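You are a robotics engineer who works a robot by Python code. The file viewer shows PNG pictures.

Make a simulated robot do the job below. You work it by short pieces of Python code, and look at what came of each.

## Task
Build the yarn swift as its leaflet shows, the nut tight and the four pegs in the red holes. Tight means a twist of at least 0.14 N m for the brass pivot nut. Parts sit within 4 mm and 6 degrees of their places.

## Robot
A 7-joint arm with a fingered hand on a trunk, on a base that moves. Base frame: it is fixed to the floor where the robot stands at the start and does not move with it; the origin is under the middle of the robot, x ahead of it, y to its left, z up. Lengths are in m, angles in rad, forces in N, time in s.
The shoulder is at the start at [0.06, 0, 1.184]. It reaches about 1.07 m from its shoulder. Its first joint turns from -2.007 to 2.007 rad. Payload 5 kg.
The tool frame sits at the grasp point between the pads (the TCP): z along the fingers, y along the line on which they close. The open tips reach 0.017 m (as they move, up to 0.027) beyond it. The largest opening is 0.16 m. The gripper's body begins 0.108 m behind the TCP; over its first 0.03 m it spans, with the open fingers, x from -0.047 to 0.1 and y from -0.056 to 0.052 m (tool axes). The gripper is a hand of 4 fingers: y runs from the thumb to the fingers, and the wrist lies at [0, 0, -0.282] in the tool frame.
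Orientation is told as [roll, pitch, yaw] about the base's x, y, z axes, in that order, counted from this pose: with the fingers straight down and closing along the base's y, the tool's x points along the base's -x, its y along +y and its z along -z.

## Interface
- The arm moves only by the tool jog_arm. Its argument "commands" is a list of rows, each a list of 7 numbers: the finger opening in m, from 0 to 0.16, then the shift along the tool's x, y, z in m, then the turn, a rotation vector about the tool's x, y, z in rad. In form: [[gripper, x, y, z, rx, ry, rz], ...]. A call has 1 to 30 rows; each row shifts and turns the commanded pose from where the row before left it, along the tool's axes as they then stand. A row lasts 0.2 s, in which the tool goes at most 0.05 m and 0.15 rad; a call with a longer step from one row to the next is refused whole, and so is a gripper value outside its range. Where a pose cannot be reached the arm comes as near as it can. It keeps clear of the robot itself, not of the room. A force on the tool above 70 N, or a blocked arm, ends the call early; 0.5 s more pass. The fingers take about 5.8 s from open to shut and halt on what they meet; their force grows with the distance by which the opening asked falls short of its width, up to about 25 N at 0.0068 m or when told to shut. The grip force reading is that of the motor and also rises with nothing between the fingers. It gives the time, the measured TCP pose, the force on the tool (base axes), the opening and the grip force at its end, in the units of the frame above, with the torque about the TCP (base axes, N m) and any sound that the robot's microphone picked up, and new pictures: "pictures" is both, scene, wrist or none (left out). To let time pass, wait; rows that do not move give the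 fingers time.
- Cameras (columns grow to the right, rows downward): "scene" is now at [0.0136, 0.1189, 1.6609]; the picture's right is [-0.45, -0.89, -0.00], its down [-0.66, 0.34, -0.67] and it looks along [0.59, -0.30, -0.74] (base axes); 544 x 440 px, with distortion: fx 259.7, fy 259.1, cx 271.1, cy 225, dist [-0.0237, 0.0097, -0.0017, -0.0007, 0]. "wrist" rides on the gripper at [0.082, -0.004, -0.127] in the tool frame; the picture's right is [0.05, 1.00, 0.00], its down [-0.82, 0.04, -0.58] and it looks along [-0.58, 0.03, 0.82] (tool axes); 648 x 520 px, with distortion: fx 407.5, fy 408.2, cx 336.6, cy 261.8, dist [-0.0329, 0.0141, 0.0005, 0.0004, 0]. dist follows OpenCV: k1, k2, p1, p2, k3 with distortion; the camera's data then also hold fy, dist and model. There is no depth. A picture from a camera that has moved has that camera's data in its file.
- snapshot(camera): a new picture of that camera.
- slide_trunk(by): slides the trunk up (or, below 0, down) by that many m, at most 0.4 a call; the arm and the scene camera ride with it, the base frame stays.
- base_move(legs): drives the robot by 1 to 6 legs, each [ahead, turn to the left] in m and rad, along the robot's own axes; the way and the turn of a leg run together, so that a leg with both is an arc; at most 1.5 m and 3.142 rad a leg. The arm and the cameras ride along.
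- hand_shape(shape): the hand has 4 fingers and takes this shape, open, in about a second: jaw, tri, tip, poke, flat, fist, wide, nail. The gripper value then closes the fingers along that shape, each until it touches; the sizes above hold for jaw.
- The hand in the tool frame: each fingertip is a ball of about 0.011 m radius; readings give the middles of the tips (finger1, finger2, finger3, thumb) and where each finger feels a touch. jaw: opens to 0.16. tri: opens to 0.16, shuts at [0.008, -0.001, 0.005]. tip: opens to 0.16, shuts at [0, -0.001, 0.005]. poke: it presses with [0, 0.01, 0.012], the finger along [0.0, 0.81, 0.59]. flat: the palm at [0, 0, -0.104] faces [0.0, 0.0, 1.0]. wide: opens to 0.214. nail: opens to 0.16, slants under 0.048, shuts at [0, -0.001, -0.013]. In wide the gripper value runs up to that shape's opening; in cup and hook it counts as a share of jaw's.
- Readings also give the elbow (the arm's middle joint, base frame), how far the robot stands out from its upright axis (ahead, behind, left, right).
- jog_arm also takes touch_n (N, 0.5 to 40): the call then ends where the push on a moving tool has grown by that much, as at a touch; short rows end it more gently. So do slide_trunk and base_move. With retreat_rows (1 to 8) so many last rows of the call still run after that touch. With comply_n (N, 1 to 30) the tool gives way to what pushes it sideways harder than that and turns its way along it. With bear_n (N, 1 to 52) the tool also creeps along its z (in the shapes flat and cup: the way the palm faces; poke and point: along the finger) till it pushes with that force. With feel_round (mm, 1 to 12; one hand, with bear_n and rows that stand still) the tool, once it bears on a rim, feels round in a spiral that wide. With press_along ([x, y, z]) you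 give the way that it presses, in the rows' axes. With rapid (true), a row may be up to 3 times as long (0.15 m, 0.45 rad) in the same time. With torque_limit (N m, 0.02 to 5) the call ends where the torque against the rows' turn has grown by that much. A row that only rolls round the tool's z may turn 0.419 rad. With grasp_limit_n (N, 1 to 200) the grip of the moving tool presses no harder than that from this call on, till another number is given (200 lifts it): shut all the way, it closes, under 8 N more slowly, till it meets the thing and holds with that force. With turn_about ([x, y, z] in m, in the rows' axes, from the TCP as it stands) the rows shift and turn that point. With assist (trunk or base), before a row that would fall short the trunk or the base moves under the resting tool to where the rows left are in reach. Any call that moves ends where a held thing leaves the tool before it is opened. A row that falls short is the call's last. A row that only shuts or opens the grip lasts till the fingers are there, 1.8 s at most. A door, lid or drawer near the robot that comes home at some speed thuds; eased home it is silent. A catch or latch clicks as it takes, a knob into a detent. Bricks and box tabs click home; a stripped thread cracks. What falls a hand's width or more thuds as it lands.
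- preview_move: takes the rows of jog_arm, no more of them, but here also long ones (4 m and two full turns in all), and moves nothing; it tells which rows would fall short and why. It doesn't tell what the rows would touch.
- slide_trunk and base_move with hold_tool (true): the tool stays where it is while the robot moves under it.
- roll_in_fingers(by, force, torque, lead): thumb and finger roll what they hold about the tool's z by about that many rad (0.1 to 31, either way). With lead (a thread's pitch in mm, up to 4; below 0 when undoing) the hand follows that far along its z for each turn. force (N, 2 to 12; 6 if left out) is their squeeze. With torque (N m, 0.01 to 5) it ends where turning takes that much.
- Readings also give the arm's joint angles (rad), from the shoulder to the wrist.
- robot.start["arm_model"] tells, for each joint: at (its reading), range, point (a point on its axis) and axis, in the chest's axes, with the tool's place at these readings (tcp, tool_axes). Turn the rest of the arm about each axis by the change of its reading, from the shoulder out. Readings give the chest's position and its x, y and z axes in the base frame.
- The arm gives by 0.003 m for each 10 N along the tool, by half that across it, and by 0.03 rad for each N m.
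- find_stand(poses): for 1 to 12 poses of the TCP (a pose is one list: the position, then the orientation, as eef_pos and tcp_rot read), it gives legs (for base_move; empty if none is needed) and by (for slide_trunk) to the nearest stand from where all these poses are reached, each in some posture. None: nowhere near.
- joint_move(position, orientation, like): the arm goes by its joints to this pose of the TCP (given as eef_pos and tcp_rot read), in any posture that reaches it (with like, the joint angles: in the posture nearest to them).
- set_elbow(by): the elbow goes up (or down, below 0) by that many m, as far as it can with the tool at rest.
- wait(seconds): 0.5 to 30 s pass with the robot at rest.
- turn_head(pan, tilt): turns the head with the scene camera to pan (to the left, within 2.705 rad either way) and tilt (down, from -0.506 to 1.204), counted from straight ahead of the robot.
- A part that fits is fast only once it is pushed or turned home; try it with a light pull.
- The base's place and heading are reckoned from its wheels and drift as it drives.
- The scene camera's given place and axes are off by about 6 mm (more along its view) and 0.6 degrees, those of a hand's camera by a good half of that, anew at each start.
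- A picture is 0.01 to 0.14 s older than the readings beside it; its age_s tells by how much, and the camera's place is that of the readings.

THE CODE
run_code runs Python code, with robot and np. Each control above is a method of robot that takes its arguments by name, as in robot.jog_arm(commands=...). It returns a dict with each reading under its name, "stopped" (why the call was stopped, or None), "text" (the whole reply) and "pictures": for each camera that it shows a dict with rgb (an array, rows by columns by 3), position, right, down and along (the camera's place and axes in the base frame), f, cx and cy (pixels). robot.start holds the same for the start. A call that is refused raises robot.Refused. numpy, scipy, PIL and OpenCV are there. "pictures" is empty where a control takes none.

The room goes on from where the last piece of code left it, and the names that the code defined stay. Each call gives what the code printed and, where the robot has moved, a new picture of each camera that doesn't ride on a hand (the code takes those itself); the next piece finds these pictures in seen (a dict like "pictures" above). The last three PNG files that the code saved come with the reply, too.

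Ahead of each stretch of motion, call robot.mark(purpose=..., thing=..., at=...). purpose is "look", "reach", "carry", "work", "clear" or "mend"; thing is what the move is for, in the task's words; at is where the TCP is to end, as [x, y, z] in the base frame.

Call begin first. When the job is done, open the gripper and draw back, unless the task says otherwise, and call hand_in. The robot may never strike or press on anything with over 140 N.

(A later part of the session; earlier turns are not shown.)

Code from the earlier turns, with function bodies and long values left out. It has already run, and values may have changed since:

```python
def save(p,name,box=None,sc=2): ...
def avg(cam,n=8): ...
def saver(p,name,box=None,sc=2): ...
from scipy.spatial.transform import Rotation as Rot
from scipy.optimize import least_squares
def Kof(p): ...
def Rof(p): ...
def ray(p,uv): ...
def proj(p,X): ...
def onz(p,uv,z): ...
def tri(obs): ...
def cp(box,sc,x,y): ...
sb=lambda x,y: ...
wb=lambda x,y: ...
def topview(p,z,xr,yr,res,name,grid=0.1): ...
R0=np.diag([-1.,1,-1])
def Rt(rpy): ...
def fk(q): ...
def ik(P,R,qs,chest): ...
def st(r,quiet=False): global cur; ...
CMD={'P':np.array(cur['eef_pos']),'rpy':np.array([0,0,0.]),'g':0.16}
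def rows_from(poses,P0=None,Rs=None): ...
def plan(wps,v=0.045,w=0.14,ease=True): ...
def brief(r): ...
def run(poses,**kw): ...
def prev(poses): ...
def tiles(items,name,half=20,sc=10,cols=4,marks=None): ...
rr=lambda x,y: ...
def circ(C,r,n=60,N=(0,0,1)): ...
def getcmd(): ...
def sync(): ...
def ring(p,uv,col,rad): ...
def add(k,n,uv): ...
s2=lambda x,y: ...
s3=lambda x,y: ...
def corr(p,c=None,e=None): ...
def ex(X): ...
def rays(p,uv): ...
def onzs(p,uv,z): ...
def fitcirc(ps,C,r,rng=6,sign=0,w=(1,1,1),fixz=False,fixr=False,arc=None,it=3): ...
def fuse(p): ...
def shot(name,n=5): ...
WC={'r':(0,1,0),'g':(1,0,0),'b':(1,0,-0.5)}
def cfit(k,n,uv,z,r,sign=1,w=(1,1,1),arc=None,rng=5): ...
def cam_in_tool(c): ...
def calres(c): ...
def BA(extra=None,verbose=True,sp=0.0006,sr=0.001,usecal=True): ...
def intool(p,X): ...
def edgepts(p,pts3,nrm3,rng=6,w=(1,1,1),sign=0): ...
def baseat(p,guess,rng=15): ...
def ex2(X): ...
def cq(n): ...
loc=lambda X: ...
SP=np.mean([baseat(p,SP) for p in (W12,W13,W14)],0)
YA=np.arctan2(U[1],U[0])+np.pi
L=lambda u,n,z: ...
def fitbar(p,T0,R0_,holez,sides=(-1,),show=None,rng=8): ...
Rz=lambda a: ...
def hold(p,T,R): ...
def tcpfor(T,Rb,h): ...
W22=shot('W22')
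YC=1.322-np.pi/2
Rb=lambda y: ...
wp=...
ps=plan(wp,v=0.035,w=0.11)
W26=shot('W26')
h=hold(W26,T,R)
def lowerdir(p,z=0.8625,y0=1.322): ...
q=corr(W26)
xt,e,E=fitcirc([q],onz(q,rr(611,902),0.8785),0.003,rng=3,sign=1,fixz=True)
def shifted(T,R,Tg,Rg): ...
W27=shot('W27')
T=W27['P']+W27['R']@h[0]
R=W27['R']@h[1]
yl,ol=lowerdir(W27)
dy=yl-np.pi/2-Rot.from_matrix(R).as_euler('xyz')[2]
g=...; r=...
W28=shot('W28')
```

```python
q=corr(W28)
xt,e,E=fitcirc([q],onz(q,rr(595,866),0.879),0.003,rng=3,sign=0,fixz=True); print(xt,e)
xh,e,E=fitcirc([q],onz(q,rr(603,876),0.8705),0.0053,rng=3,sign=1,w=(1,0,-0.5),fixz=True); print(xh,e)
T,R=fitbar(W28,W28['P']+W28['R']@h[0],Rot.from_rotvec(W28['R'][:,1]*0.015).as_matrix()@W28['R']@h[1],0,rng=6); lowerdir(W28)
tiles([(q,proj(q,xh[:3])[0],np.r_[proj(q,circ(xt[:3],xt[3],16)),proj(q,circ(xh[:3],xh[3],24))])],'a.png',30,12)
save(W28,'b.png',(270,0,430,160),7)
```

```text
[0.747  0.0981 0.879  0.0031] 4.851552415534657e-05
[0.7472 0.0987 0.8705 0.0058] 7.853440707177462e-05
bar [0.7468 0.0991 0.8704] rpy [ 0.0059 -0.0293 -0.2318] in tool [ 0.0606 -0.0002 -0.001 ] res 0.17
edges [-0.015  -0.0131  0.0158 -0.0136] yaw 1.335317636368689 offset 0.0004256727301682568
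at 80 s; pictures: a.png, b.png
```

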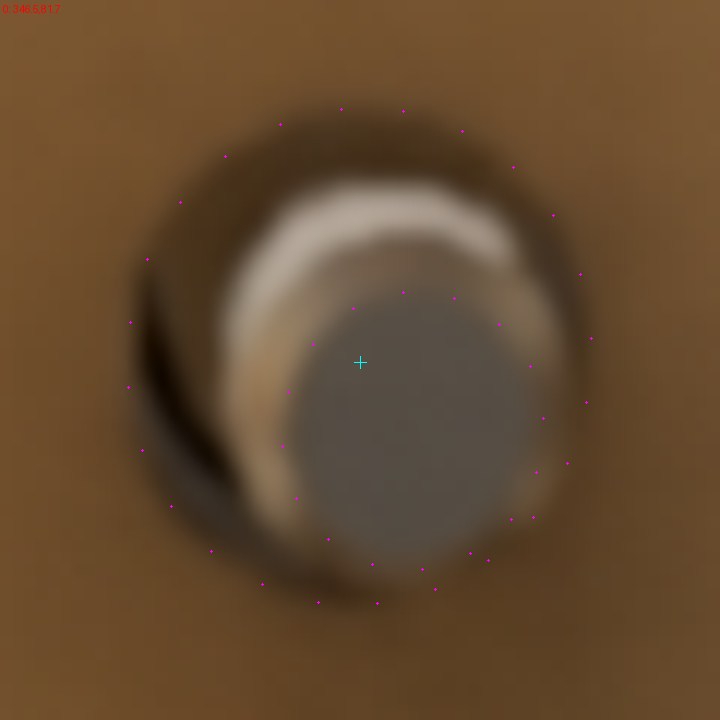

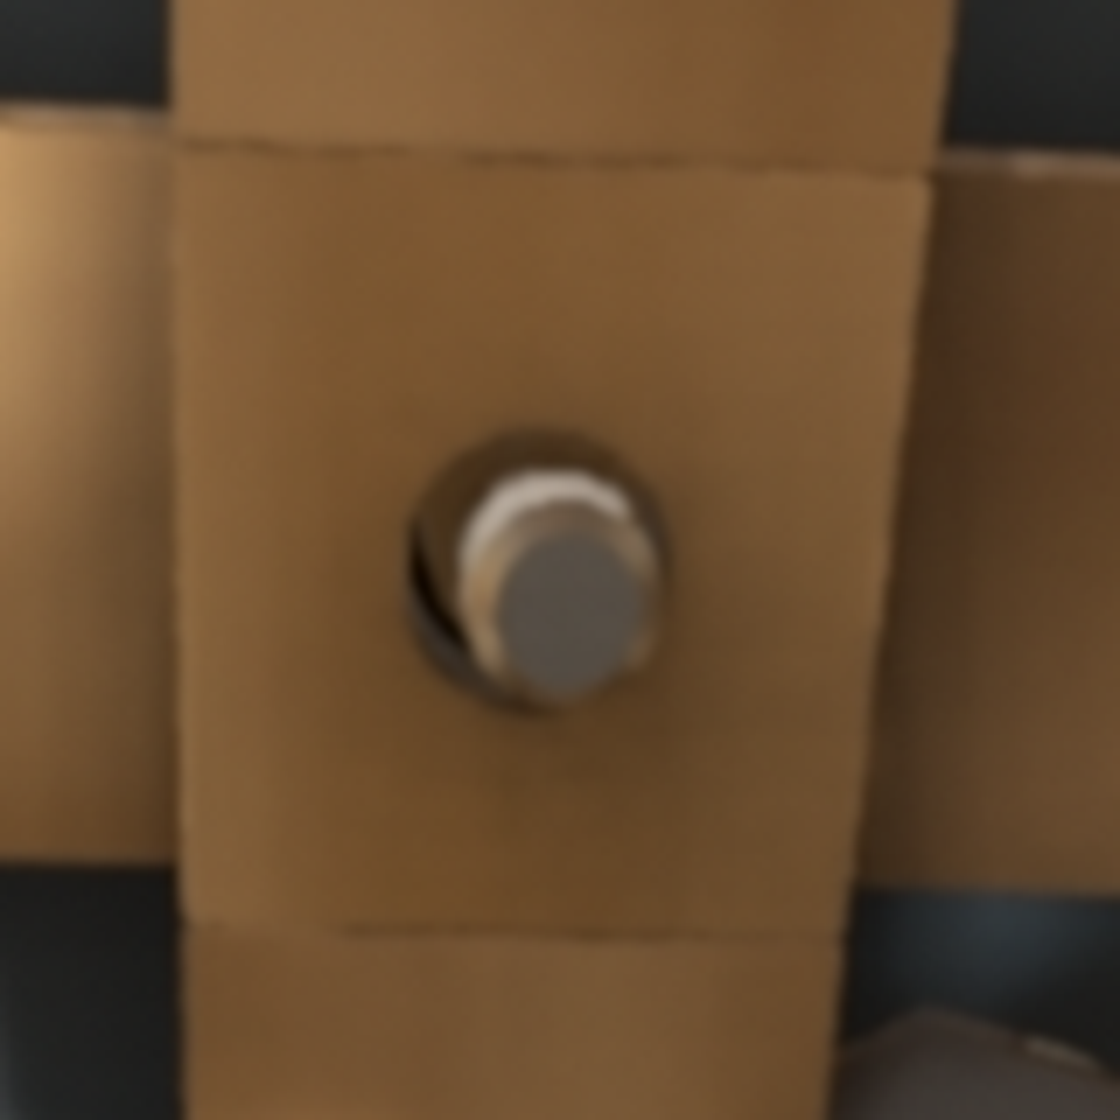

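```python
a=np.array([np.cos(1.335),np.sin(1.335),0]); b=np.array([a[1],-a[0],0]); c7=lambda x,y:cp((270,0),7,x,y)
ab=lambda X,O:np.round(np.array([(X-O)@a,(X-O)@b])*1000,2)
for u in ((175,143),(935,172),(184,925),(840,938)): print('upper',ab(onz(q,c7(*u),0.8705),xt[:3]))
for u in ((80,105),(1030,155),(90,862),(980,888)): print('lower',ab(onz(q,c7(*u),0.8625),xt[:3]))
q2=corr(W26); xt2=fitcirc([q2],onz(q2,rr(611,902),0.879),0.003,rng=3,sign=1,fixz=True)[0]
for u in ((15,895),(1283,942)):
    x,e,E=fitcirc([q2],onz(q2,rr(*u),0.8625),0.01235,rng=6,sign=1,w=WC['b'],fixz=True); print('ring',ab(x[:3],xt2[:3]),x[3],e)
q3=corr(W22); xt3=fitcirc([q3],onz(q3,(361,90),0.879),0.003,rng=3,sign=0,fixz=True)[0]; print(xt3)
save(W22,'a.png',(280,0,440,160),7)
```

```text
upper [15.85 15.4 ]
upper [-14.31  15.66]
upper [ 15.75 -15.22]
upper [-14.   -14.91]
lower [20.05 16.2 ]
lower [-19.84  16.07]
lower [ 20.43 -14.71]
lower [-22.05 -14.6 ]
ring [-125.54    0.43] 0.012310077139567423 2.015844725125355e-05
ring [125.05   0.99] 0.012301917186182282 2.6396215507181256e-05
[0.7472 0.097  0.879  0.0032]
at 80 s; pictures: a.png
```

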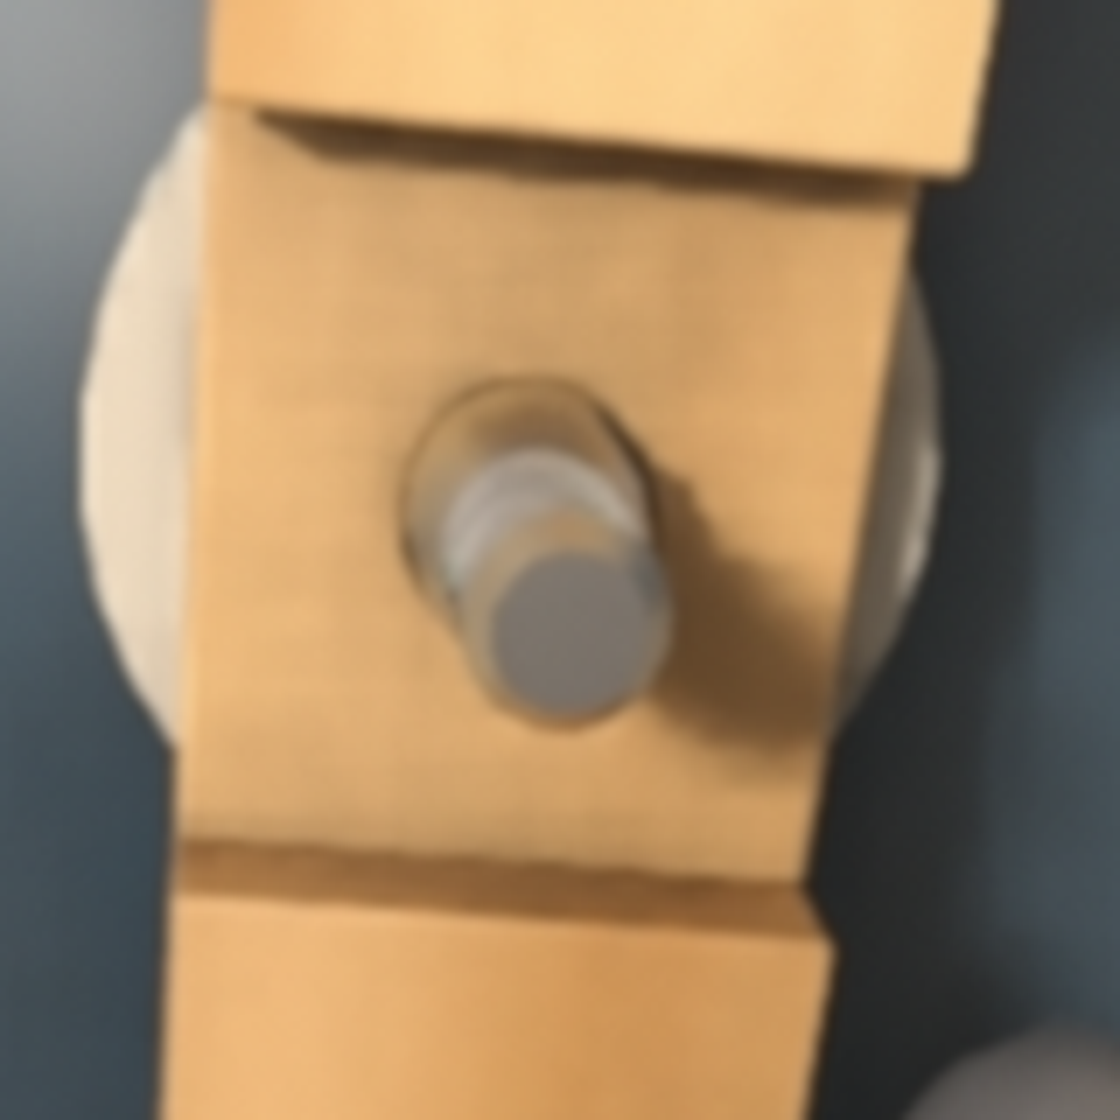

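```python
g=shifted(T,R,T-0.0011*a+0.0005*b+[0,0,0.002],Rz(-0.005)@R)
run([np.r_[CMD['P']+[0,0,0.002],CMD['rpy'],0.018],np.r_[g,0.018]]); W29=shot('W29')
def lap(p,zu=0.8705):
    q=corr(p); xt=fitcirc([q],np.r_[SP[:2],0.879],0.003,rng=5,sign=0,fixz=True,fixr=True)[0]; O=xt[:3]; out={}
    def line(d,n,z,ts,off,sg,w):
        P=np.r_[O[:2],z]+np.outer(ts,d)+off*n; X=onzs(q,edgepts(q,P,np.tile(n*np.sign(off),(len(ts),1)),7,w,sg),z)-O
        return least_squares(lambda c:X@n-c[0]-c[1]*(X@d),[off,0],loss='cauchy',f_scale=0.0002).x
    ts=np.r_[np.linspace(-0.1,-0.025,20),np.linspace(0.025,0.1,20)]; lo=np.array([line(a,b,0.8625,ts,s*0.015,0,None) for s in (-1,1)])
    up=np.array([line(b,a,zu,np.linspace(-0.04,0.017,30),s*0.015,0,None) for s in (-1,1)])
    print('spindle',xt,'lower b',lo.ravel(),'upper a',up.ravel(),up[:,0].mean())
lap(W28); lap(W29); save(W29,'b.png',(270,0,430,160),7)
```

```text
t 80.3 stop: None P [0.6882, 0.1124, 0.8693] rot [0.051, 0.009, 2.894] F [0.2, 0.0, -0.3] M [-0.01, 0.09, 0.0] open 0.027 gf 25.1 q [-0.147, 0.719, 0.113, 1.813, -0.405, 0.742, 2.032]
   fingertips: [[0.0293, 0.0228, 0.0062], [-0.0003, 0.0231, 0.006], [-0.0297, 0.0237, 0.0069], [-0.0004, -0.0242, 0.0034]]
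   touch: [[0.0297, 0.0148, 0.0047], [0.0, 0.0149, 0.0044], [-0.03, 0.0166, 0.0068], [0.0004, -0.0151, 0.0041]]
   joints allow a turn about the tool's z of: [2.443, -5.411]
   chest position: [0.1018, 0.0006, 1.1823]
   err [0.0001 0.0002 0.0014] [0.001  0.0055 0.0042]
W29 TCP by camera [0.6882 0.1108 0.8674] minus cmd [ 0.0001 -0.0014 -0.0005] [-0.0008  0.0063  0.0039]
spindle [0.747  0.0981 0.879  0.003 ] lower b [-0.0147 -0.0001  0.0161 -0.0011] upper a [-0.0142 -0.0004  0.0159  0.0051] 0.0008606750794052992
spindle [0.7472 0.0969 0.879  0.003 ] lower b [-0.0148 -0.0065  0.0158 -0.0141] upper a [-0.0148  0.0023  0.0149 -0.0004] 3.9222157577963913e-05
at 80 s; pictures: scene, b.png
```

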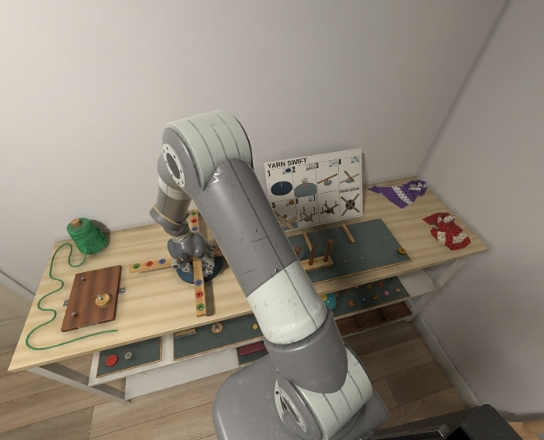

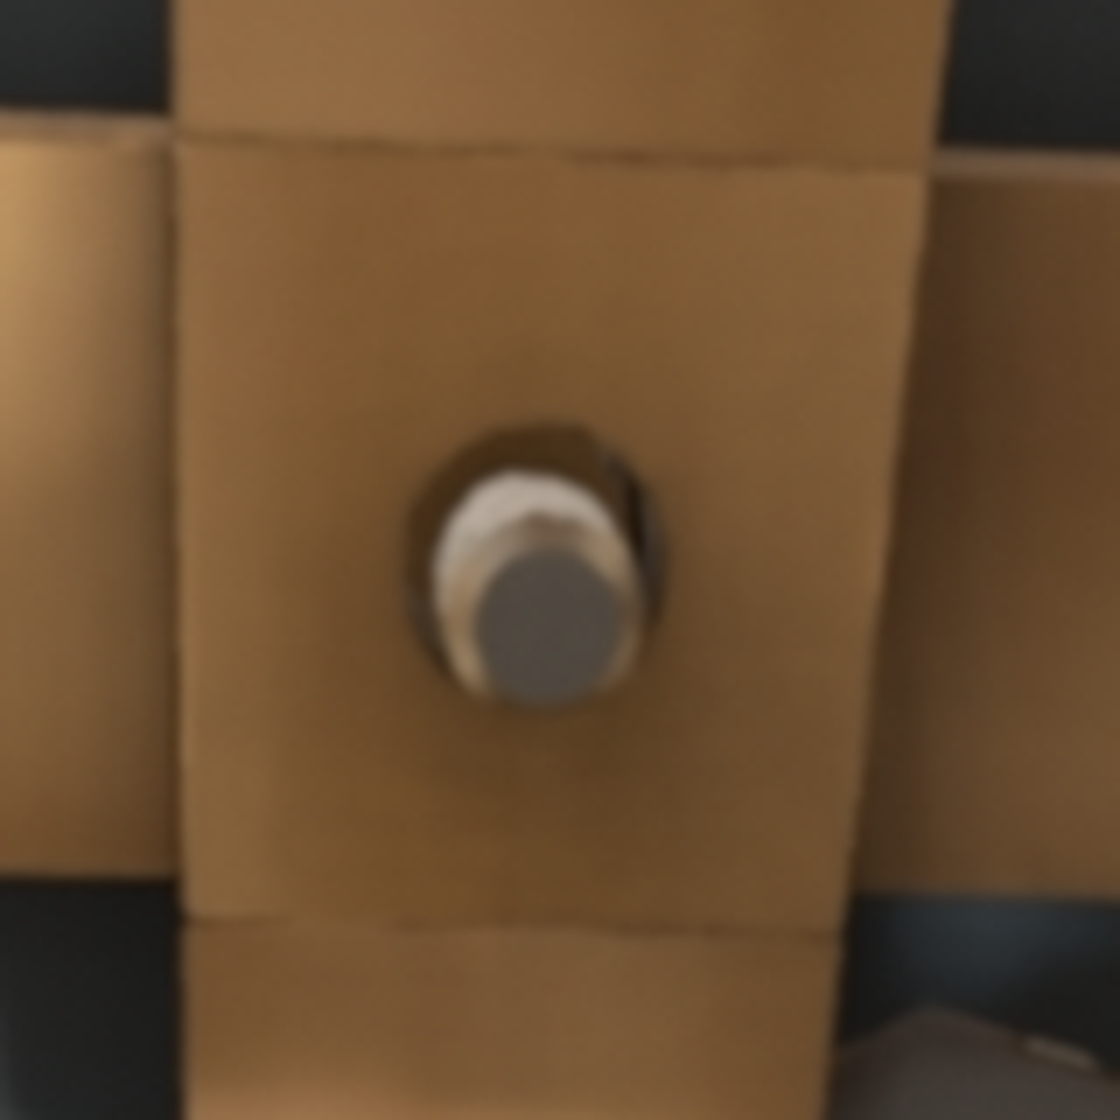

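```python
g=shifted(T,R,T-0.0002*a-0.0003*b,Rz(0.005)@R)
r=run([np.r_[g[:2],g[2]-dz,g[3:],0.018] for dz in np.arange(0.0005,0.0125,0.0015)],touch_n=4.5)
W30=shot('W30'); print(W30['P']+W30['R']@h[0]); save(W30,'b.png',(270,0,430,160),7); saver(W30,'a.png',None,1.5)
```

```text
t 82.4 stop: stopped in row 8: the force on the tool changed by as much as was asked; the commanded pose now lies on the row's line, as far along as the tool got P [0.6889, 0.1117, 0.8612] rot [0.052, 0.012, 2.894] F [0.1, 0.2, 1.9] M [0.0, -0.03, 0.03] open 0.0267 gf 25.0 q [-0.152, 0.731, 0.108, 1.815, -0.401, 0.721, 2.04]
   fingertips: [[0.0293, 0.0228, 0.0062], [-0.0003, 0.0231, 0.006], [-0.0297, 0.0237, 0.0069], [-0.0004, -0.0242, 0.0034]]
   touch: [[0.0299, 0.0147, 0.0055], [-0.0003, 0.0153, 0.005], [-0.0299, 0.0162, 0.0064], [-0.0007, -0.0154, 0.004]]
   joints allow a turn about the tool's z of: [2.443, -5.411]
   chest position: [0.1015, 0.0006, 1.1823]
   stopped in row 8: the force on the tool changed by as much as was asked; the commanded pose now lies on the row's line, as far along as the tool got
   err [ 0.0012 -0.0001  0.0043] [-0.0007  0.0029 -0.0008]
W30 TCP by camera [0.688  0.1099 0.8595] minus cmd [ 0.0002 -0.0018 -0.0014] [-0.0026  0.0008 -0.0008]
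[0.7478 0.0956 0.8614]
at 82 s; pictures: scene, b.png, a.png
```

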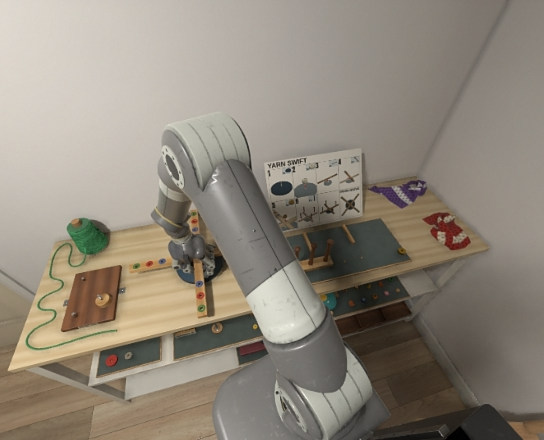

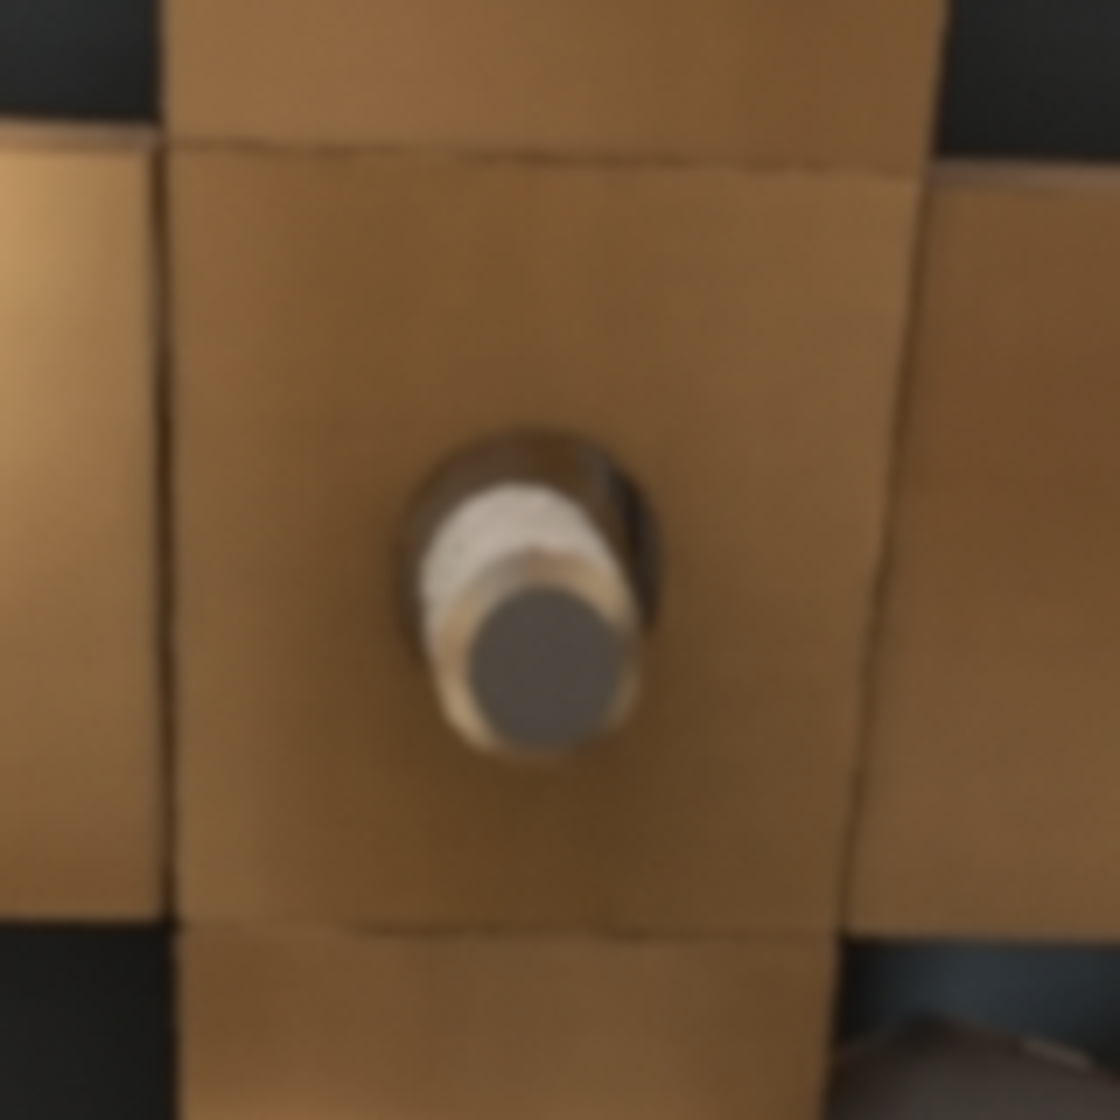

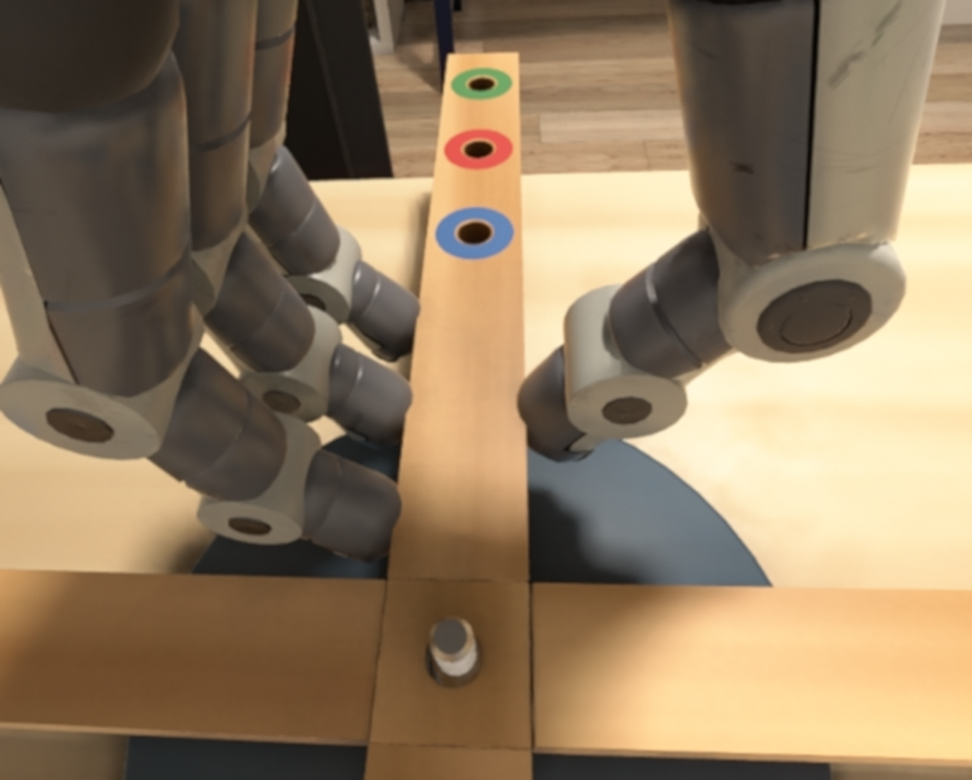

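```python
xn,e,E=fitcirc([cq(n) for n in ('W1','W2','W9','W15')],[0.4235,-0.63,0.825],0.015,rng=3,sign=-1,w=(1,0,-0.5)); print(xn,e)
its=[]
for n in ('W1','W9','W11','W15'):
    q=cq(n); its.append((q,proj(q,xn[:3]-[0,0,0.006])[0],np.r_[proj(q,circ(xn[:3],xn[3],30)),proj(q,circ(np.r_[xn[:2],0.8103],xn[3],30))]))
tiles(its,'a.png',36,8,2)
```

```text
[ 0.4232 -0.6305  0.8251  0.0149] 0.00012187478820000364
at 82 s; pictures: a.png
```

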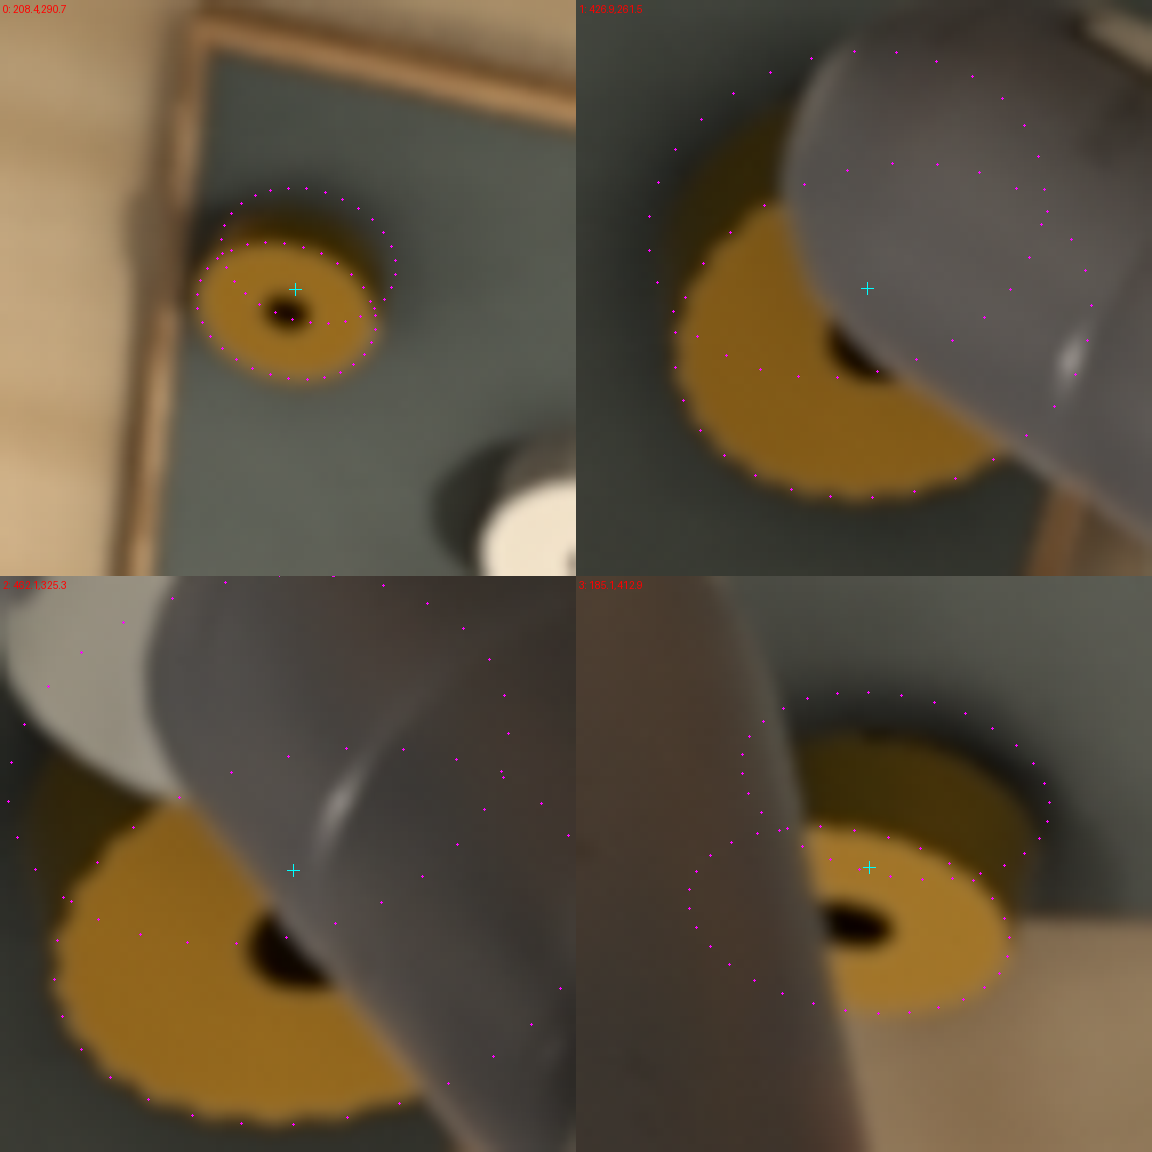

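```python
P=CMD['P']+[0,0,0.001]; e=CMD['rpy'].copy()
robot.mark(purpose='clear',thing='upper arm',at=[float(P[0]),float(P[1]),0.93])
run([np.r_[CMD['P'],e,0.046]]+[np.r_[P+[-dx,-2*dx,z],e[0]*(1-z/0.07),0,e[2]+dx*10,g] for dx,z,g in ((0,0.008,0.05),(0,0.03,0.055),(0.004,0.055,0.06),(0.01,0.07,0.065))])
W31=shot('W31'); saver(W31,'b.png',None,1.5)
st(robot.hand_shape(shape='tip'),True); CMD['g']=0.16; sync()
NUT=xn[:3].copy()
robot.mark(purpose='reach',thing='brass pivot nut',at=[float(NUT[0]),float(NUT[1]),0.828])
ps=plan([[0.63,-0.05,1.0,0,0,3.35,0.125],[0.48,-0.45,0.995,0,0,4.2,0.075],[NUT[0],NUT[1],0.872,0,0,YA,0.052]],v=0.042); prev(ps)
run(ps); W32=shot('W32'); saver(W32,'a.png',None,2)
x,e_,E=fitcirc([corr(W32)],NUT,0.0149,rng=8,sign=-1,w=(1,0,-0.5),fixz=True); print(x,e_,intool(W32,x))
```

```text
t 84.8 stop: None P [0.676, 0.0919, 0.9324] rot [-0.002, 0.0, 2.99] F [-0.7, 1.0, -0.5] M [0.0, 0.01, 0.05] open 0.0645 gf 0.2 q [-0.028, 0.564, 0.183, 1.885, -0.361, 0.82, 1.803]
   fingertips: [[0.03, 0.0427, 0.0056], [-0.0007, 0.042, 0.0058], [-0.0299, 0.0422, 0.0057], [0.0001, -0.0441, 0.0039]]
   joints allow a turn about the tool's z of: [2.793, -5.236]
   chest position: [0.1019, 0.0009, 1.1823]
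   err [-0.0018  0.0002  0.0005] [ 0.002  -0.0003 -0.0048]
W31 TCP by camera [0.676  0.0913 0.9315] minus cmd [-0.0018 -0.0004 -0.0004] [ 0.0027  0.0009 -0.0027]
22 every row is in reach
fingertips at the last pose, as now bent (base frame): [[0.543, -0.627, 0.88], [0.51, -0.65, 0.865], [0.53, -0.685, 0.88], [0.336, -0.61, 0.867]]
t 90.5 stop: None P [0.4239, -0.6308, 0.8701] rot [0.003, -0.001, -1.802] F [0.8, -0.5, 0.1] M [0.02, -0.01, 0.05] open 0.0506 gf 0.1 q [1.307, 1.011, 0.225, 1.223, -0.531, 1.089, -1.108]
   fingertips: [[0.0301, 0.1239, -0.0142], [-0.0012, 0.035, 0.0058], [-0.0304, 0.1228, -0.0131], [0.0005, -0.0377, 0.0037]]
   joints allow a turn about the tool's z of: [5.236, -2.094]
   chest position: [0.1015, 0.0004, 1.1822]
   err [ 0.0007 -0.0003 -0.0019] [-0.0017 -0.0027 -0.0049]
W32 TCP by camera [ 0.4245 -0.6315  0.8713] minus cmd [ 0.0013 -0.001  -0.0007] [-0.0017 -0.0018 -0.0038]
[ 0.4236 -0.6303  0.8251  0.015 ] 0.000105882265276162 [ 0.0008 -0.001   0.0456]
at 91 s; pictures: scene, b.png, a.png
```

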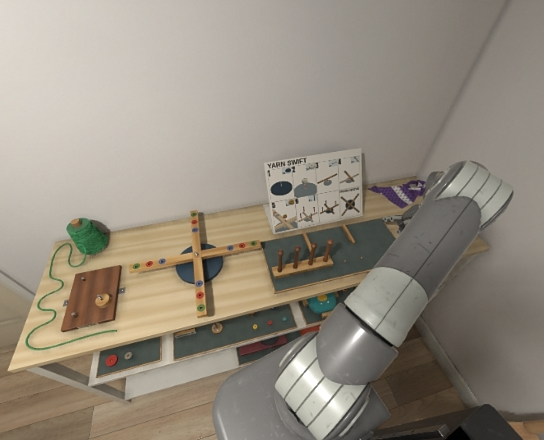

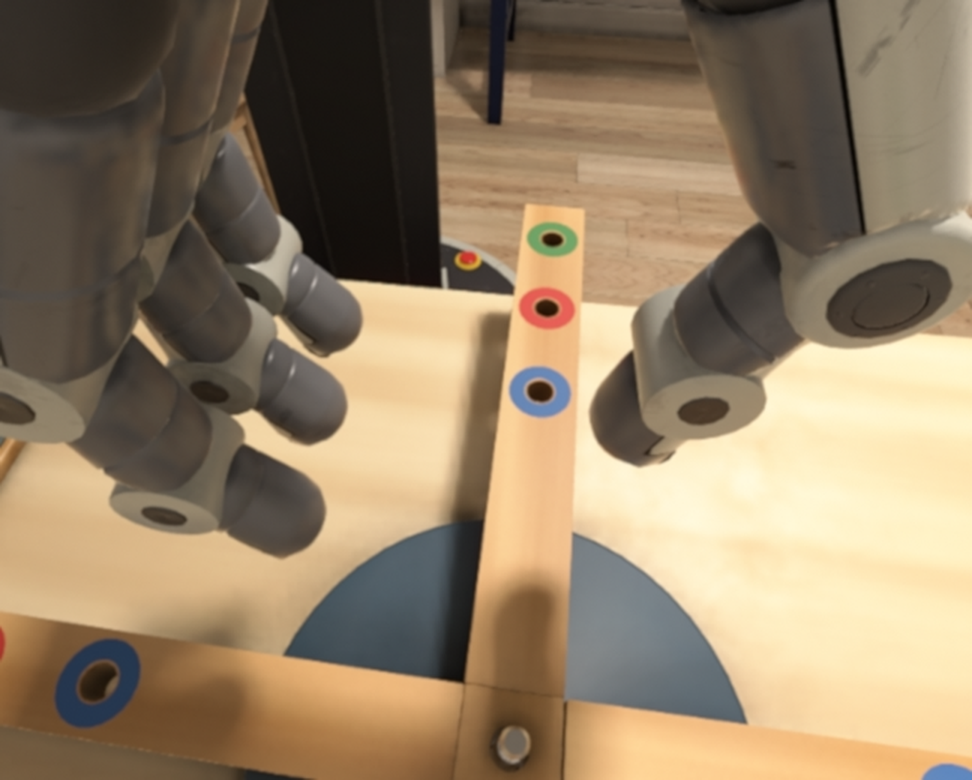

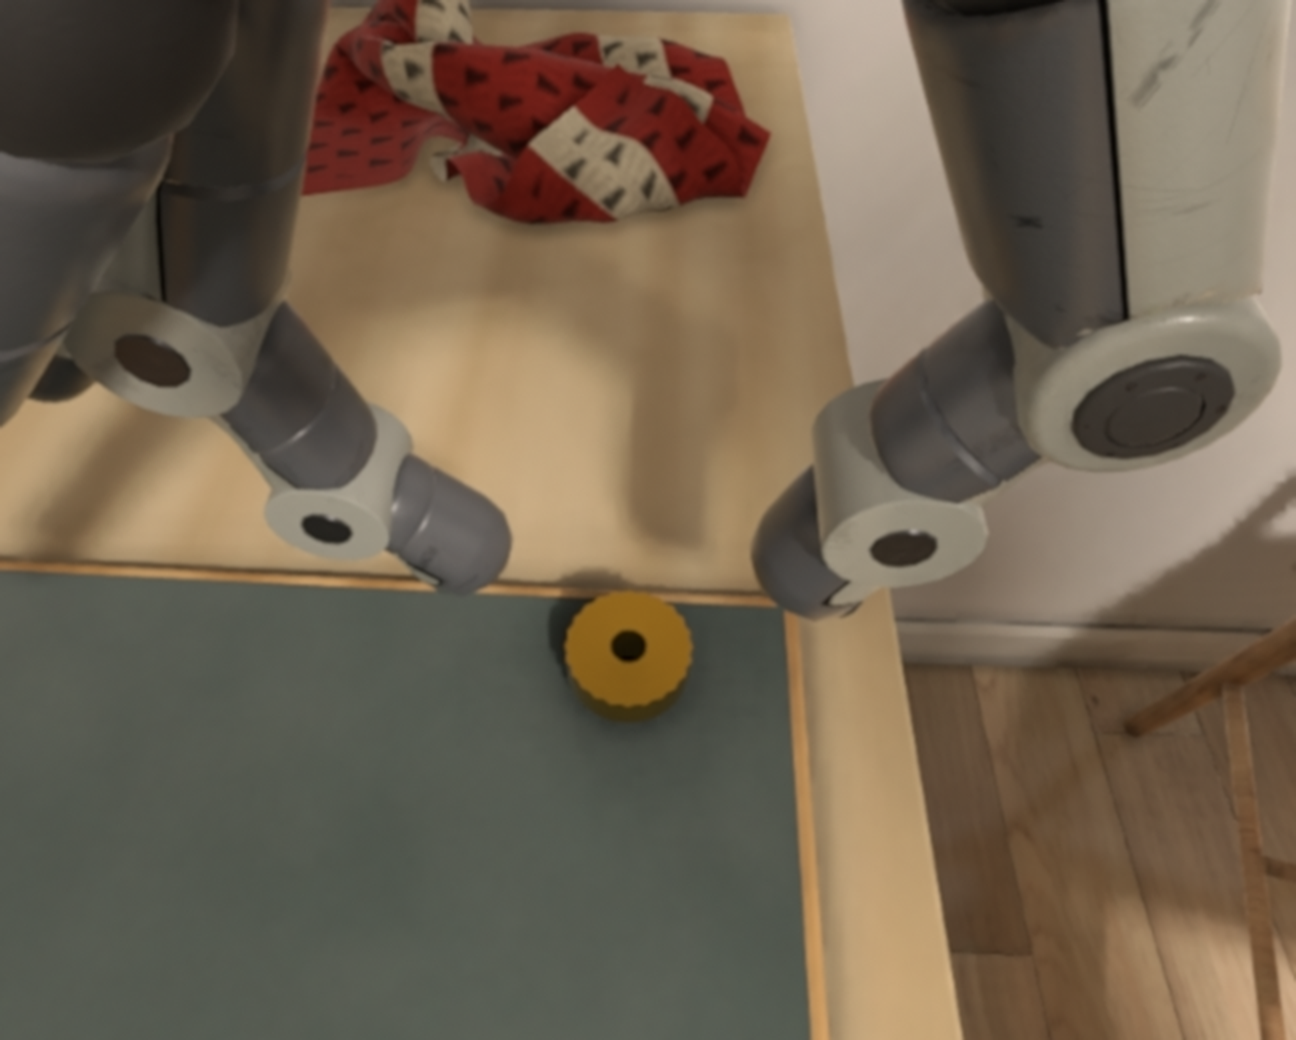

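```python
def nutfit(p,guess,rng=8):
    q=corr(p); x,e_,E=fitcirc([q],guess,0.0149,rng=rng,sign=-1,w=(1,0,-1),fixr=True); print('nut',x,round(e_,5),'in tool',intool(p,x)); return x[:3]
G=CMD['P']+0.0006*W32['R'][:,0]; G[2]=0.8275
run(plan([np.r_[G,0,0,YA,0.046]],v=0.018)); W33=shot('W33'); x=nutfit(W33,NUT); d=intool(W33,x)
if abs(d[0])<0.0015 and abs(d[1]+0.001)<0.002:
    run([np.r_[G,0,0,YA,0.02]],grasp_limit_n=18); W34=shot('W34'); x=nutfit(W34,NUT); save(W34,'a.png',(230,150,430,330),5)
else: save(W33,'a.png',(230,150,430,330),5)
```

```text
t 92.0 stop: None P [0.4235, -0.6299, 0.8277] rot [0.004, 0.0, -1.801] F [-0.6, 0.7, 3.4] M [0.0, 0.0, 0.01] open 0.0467 gf 0.2 q [1.302, 1.075, 0.216, 1.218, -0.517, 1.016, -1.079]
   fingertips: [[0.0307, 0.1229, -0.0129], [0.0002, 0.0318, 0.0058], [-0.0298, 0.1225, -0.0115], [0.0004, -0.0354, 0.0031]]
   touch: [-, [0.0006, 0.0309, 0.0181], -, [0.0026, -0.0395, 0.0176]]
   joints allow a turn about the tool's z of: [5.061, -2.094]
   chest position: [0.1014, 0.0005, 1.1823]
   err [0.0001 0.     0.0002] [-0.0009 -0.0039 -0.0039]
W33 TCP by camera [ 0.4252 -0.6315  0.8283] minus cmd [ 0.0018 -0.0016  0.0008] [-0.0042 -0.0028 -0.0051]
nut [ 0.4238 -0.6314  0.8245  0.0149] 0.00012 in tool [-0.0008 -0.0004  0.0035]
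t 93.2 stop: None P [0.4227, -0.6296, 0.8273] rot [0.001, -0.002, -1.8] F [-1.0, 0.4, 2.8] M [0.02, 0.14, -0.01] open 0.0283 gf 18.3 q [1.299, 1.075, 0.213, 1.216, -0.52, 1.019, -1.079]
   mean force: [-0.77, 0.33, 2.94]
   fingertips: [[0.0305, 0.1105, -0.0042], [0.0007, 0.02, 0.0046], [-0.0291, 0.1114, -0.0038], [0.0002, -0.0265, 0.0032]]
   touch: [-, [0.0009, 0.0132, 0.0056], -, [-0.0013, -0.0181, 0.0065]]
   joints allow a turn about the tool's z of: [5.061, -2.094]
   chest position: [0.1014, 0.0005, 1.1822]
   err [-0.0007  0.0003 -0.0002] [-0.0022 -0.0005 -0.0029]
W34 TCP by camera [ 0.4229 -0.6303  0.8272] minus cmd [-0.0005 -0.0004 -0.0003] [-0.0026  0.0002 -0.0053]
nut [ 0.4215 -0.6307  0.8243  0.0149] 0.00014 in tool [-0.001  -0.0011  0.003 ]
at 93 s; pictures: scene, a.png
```

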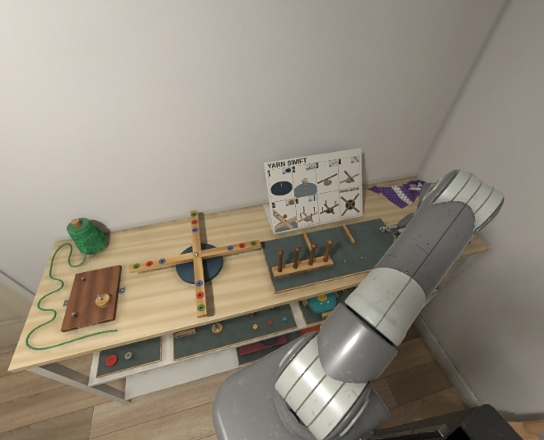

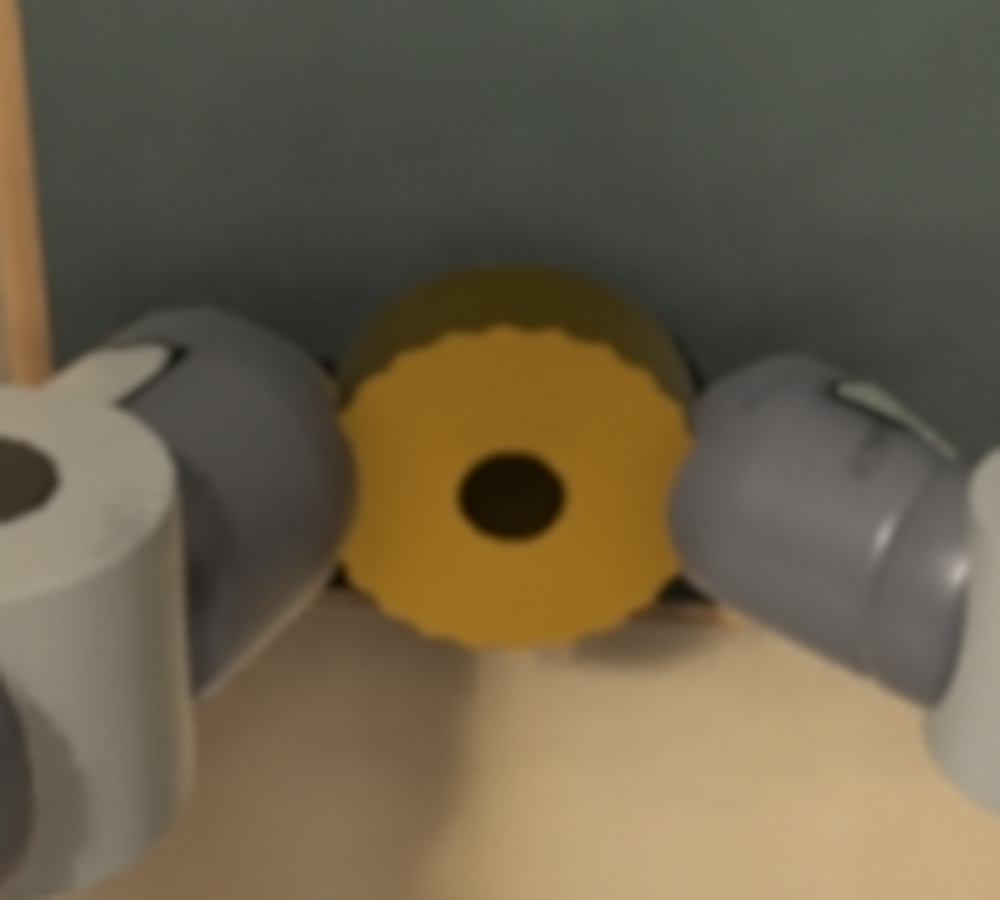

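```python
def nutpose(p,C,N=(0,0,1),rng=6,show=None):
    q=corr(p); x=np.r_[C,N[0],N[1]]
    def ax(x): n=np.array([x[3],x[4],1.]); return n/np.linalg.norm(n)
    for k in range(3):
        n=ax(x); g=max(3,rng/2**k); v=q['position']-x[:3]; v-=n*(v@n); v/=np.linalg.norm(v)
        P=circ(x[:3],0.0149,144,n); D=(P-x[:3])/0.0149; m=np.abs(D@p['R'][:,1])<0.85; e1=edgepts(q,P[m],D[m],g,(1,0,-1),-1)
        P=circ(x[:3],0.004,48,n); e2=edgepts(q,P,(P-x[:3])/0.004,g,(1,0,-1),1)
        def f(x):
            n=ax(x); res=[]
            for e,r in ((e1,0.0149),(e2,None)):
                d=rays(q,e); H=q['position']+d*(((x[:3]-q['position'])@n)/(d@n))[:,None]; r_=np.linalg.norm(H-x[:3],axis=1); res.append(r_-(r if r else r_.mean()))
            return np.concatenate(res)
        s=least_squares(f,x,loss='soft_l1',f_scale=0.0003,x_scale=[.001,.001,.001,.05,.05]); x=s.x
    print('nut',x[:3],'axis',ax(x),'in tool',intool(p,x),p['R'].T@ax(x))
    if show: tiles([(q,proj(q,x[:3])[0],np.r_[proj(q,circ(x[:3],0.0149,40,ax(x))),proj(q,circ(x[:3]-0.01*ax(x),0.0149,40,ax(x)))])],show,80,6)
    return x[:3],ax(x)
nutpose(W33,NUT); c,n_=nutpose(W34,x)
robot.mark(purpose='carry',thing='brass pivot nut',at=[float(SP[0]),float(SP[1]),0.892])
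run([np.r_[G+[0,0,z],0,0,YA,0.02] for z in (0.003,0.009,0.017,0.026)]); W35=shot('W35')
c,n_=nutpose(W35,W35['P']+W35['R']@intool(W34,c),show='b.png'); hn=intool(W35,c)
if n_[2]>0.997 and hn[2]<0.006 and cur['grasp_force']>8:
    YN=5.9; H=np.r_[SP[:2],0.922]-Rt([0,0,YN])@[0.012,hn[1],0]
    ps=plan([np.r_[G+[0.008,0.02,0.09],0,0,YA+0.1,0.02],[0.49,-0.46,0.995,0,0,4.85,0.02],[0.68,-0.05,0.99,0,0,5.65,0.02],np.r_[H,0,0,YN,0.02]],v=0.042); prev(ps)
    run(ps); W36=shot('W36'); c,n_=nutpose(W36,W36['P']+W36['R']@hn); saver(W36,'a.png',None,2)
```

```text
nut [ 0.424  -0.6305  0.826 ] axis [-0.0138 -0.0288  0.9995] in tool [ 0.0001 -0.0004  0.002 ] [-0.0329 -0.003  -0.9995]
nut [ 0.4216 -0.6295  0.8261] axis [ 0.0011 -0.0237  0.9997] in tool [ 0.0002 -0.0012  0.0012] [-0.0251  0.0072 -0.9997]
t 94.5 stop: None P [0.4227, -0.6301, 0.8529] rot [0.003, -0.001, -1.802] F [-0.5, 0.3, -0.4] M [0.04, 0.03, -0.01] open 0.0276 gf 18.2 q [1.304, 1.03, 0.216, 1.236, -0.517, 1.049, -1.094]
   fingertips: [[0.0299, 0.1028, 0.0023], [0.0007, 0.02, 0.0046], [-0.0297, 0.0963, 0.004], [0.0001, -0.025, 0.003]]
   touch: [-, [0.0009, 0.0127, 0.0051], -, [-0.0013, -0.0162, 0.0026]]
   joints allow a turn about the tool's z of: [5.061, -2.094]
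   chest position: [0.1016, 0.0001, 1.1822]
   err [-0.0007 -0.0002 -0.0006] [-0.0017 -0.0027 -0.0049]
W35 TCP by camera [ 0.4217 -0.6308  0.8517] minus cmd [-0.0017 -0.0009 -0.0018] [-0.0042 -0.004  -0.0046]
nut [ 0.4213 -0.631   0.8495] axis [ 0.003  -0.0067  1.    ] in tool [-0.0007 -0.0008  0.0028] [-0.008   0.0084 -0.9999]
23 every row is in reach
fingertips at the last pose, as now bent (base frame): [[0.77, 0.201, 0.92], [0.767, 0.113, 0.917], [0.823, 0.173, 0.918], [0.75, 0.071, 0.919]]
t 99.5 stop: None P [0.76, 0.0936, 0.9225] rot [0.0, 0.002, -0.385] F [-0.9, 0.9, -0.4] M [0.01, 0.02, 0.02] open 0.0274 gf 17.2 q [0.267, 0.838, 0.611, 1.576, -0.857, 1.068, -0.929]
   fingertips: [[0.0299, 0.1028, 0.0023], [0.0007, 0.02, 0.0046], [-0.0303, 0.0952, 0.004], [0.0001, -0.025, 0.003]]
   touch: [-, [0.0009, 0.0131, 0.0047], -, [-0.0017, -0.0163, 0.0035]]
   joints allow a turn about the tool's z of: [5.585, -2.094]
   chest position: [0.1021, -0.0003, 1.184]
   err [ 0.0014 -0.0001  0.0005] [ 0.0007  0.0019 -0.0018]
W36 TCP by camera [0.7607 0.0941 0.9217] minus cmd [ 0.0021  0.0004 -0.0003] [-0.001   0.0005 -0.0029]
nut [0.7589 0.0936 0.9223] axis [ 0.0463 -0.0057  0.9989] in tool [ 0.0013 -0.0008 -0.0002] [-0.044   0.0116 -0.999 ]
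at 99 s; pictures: scene, b.png, a.png
```

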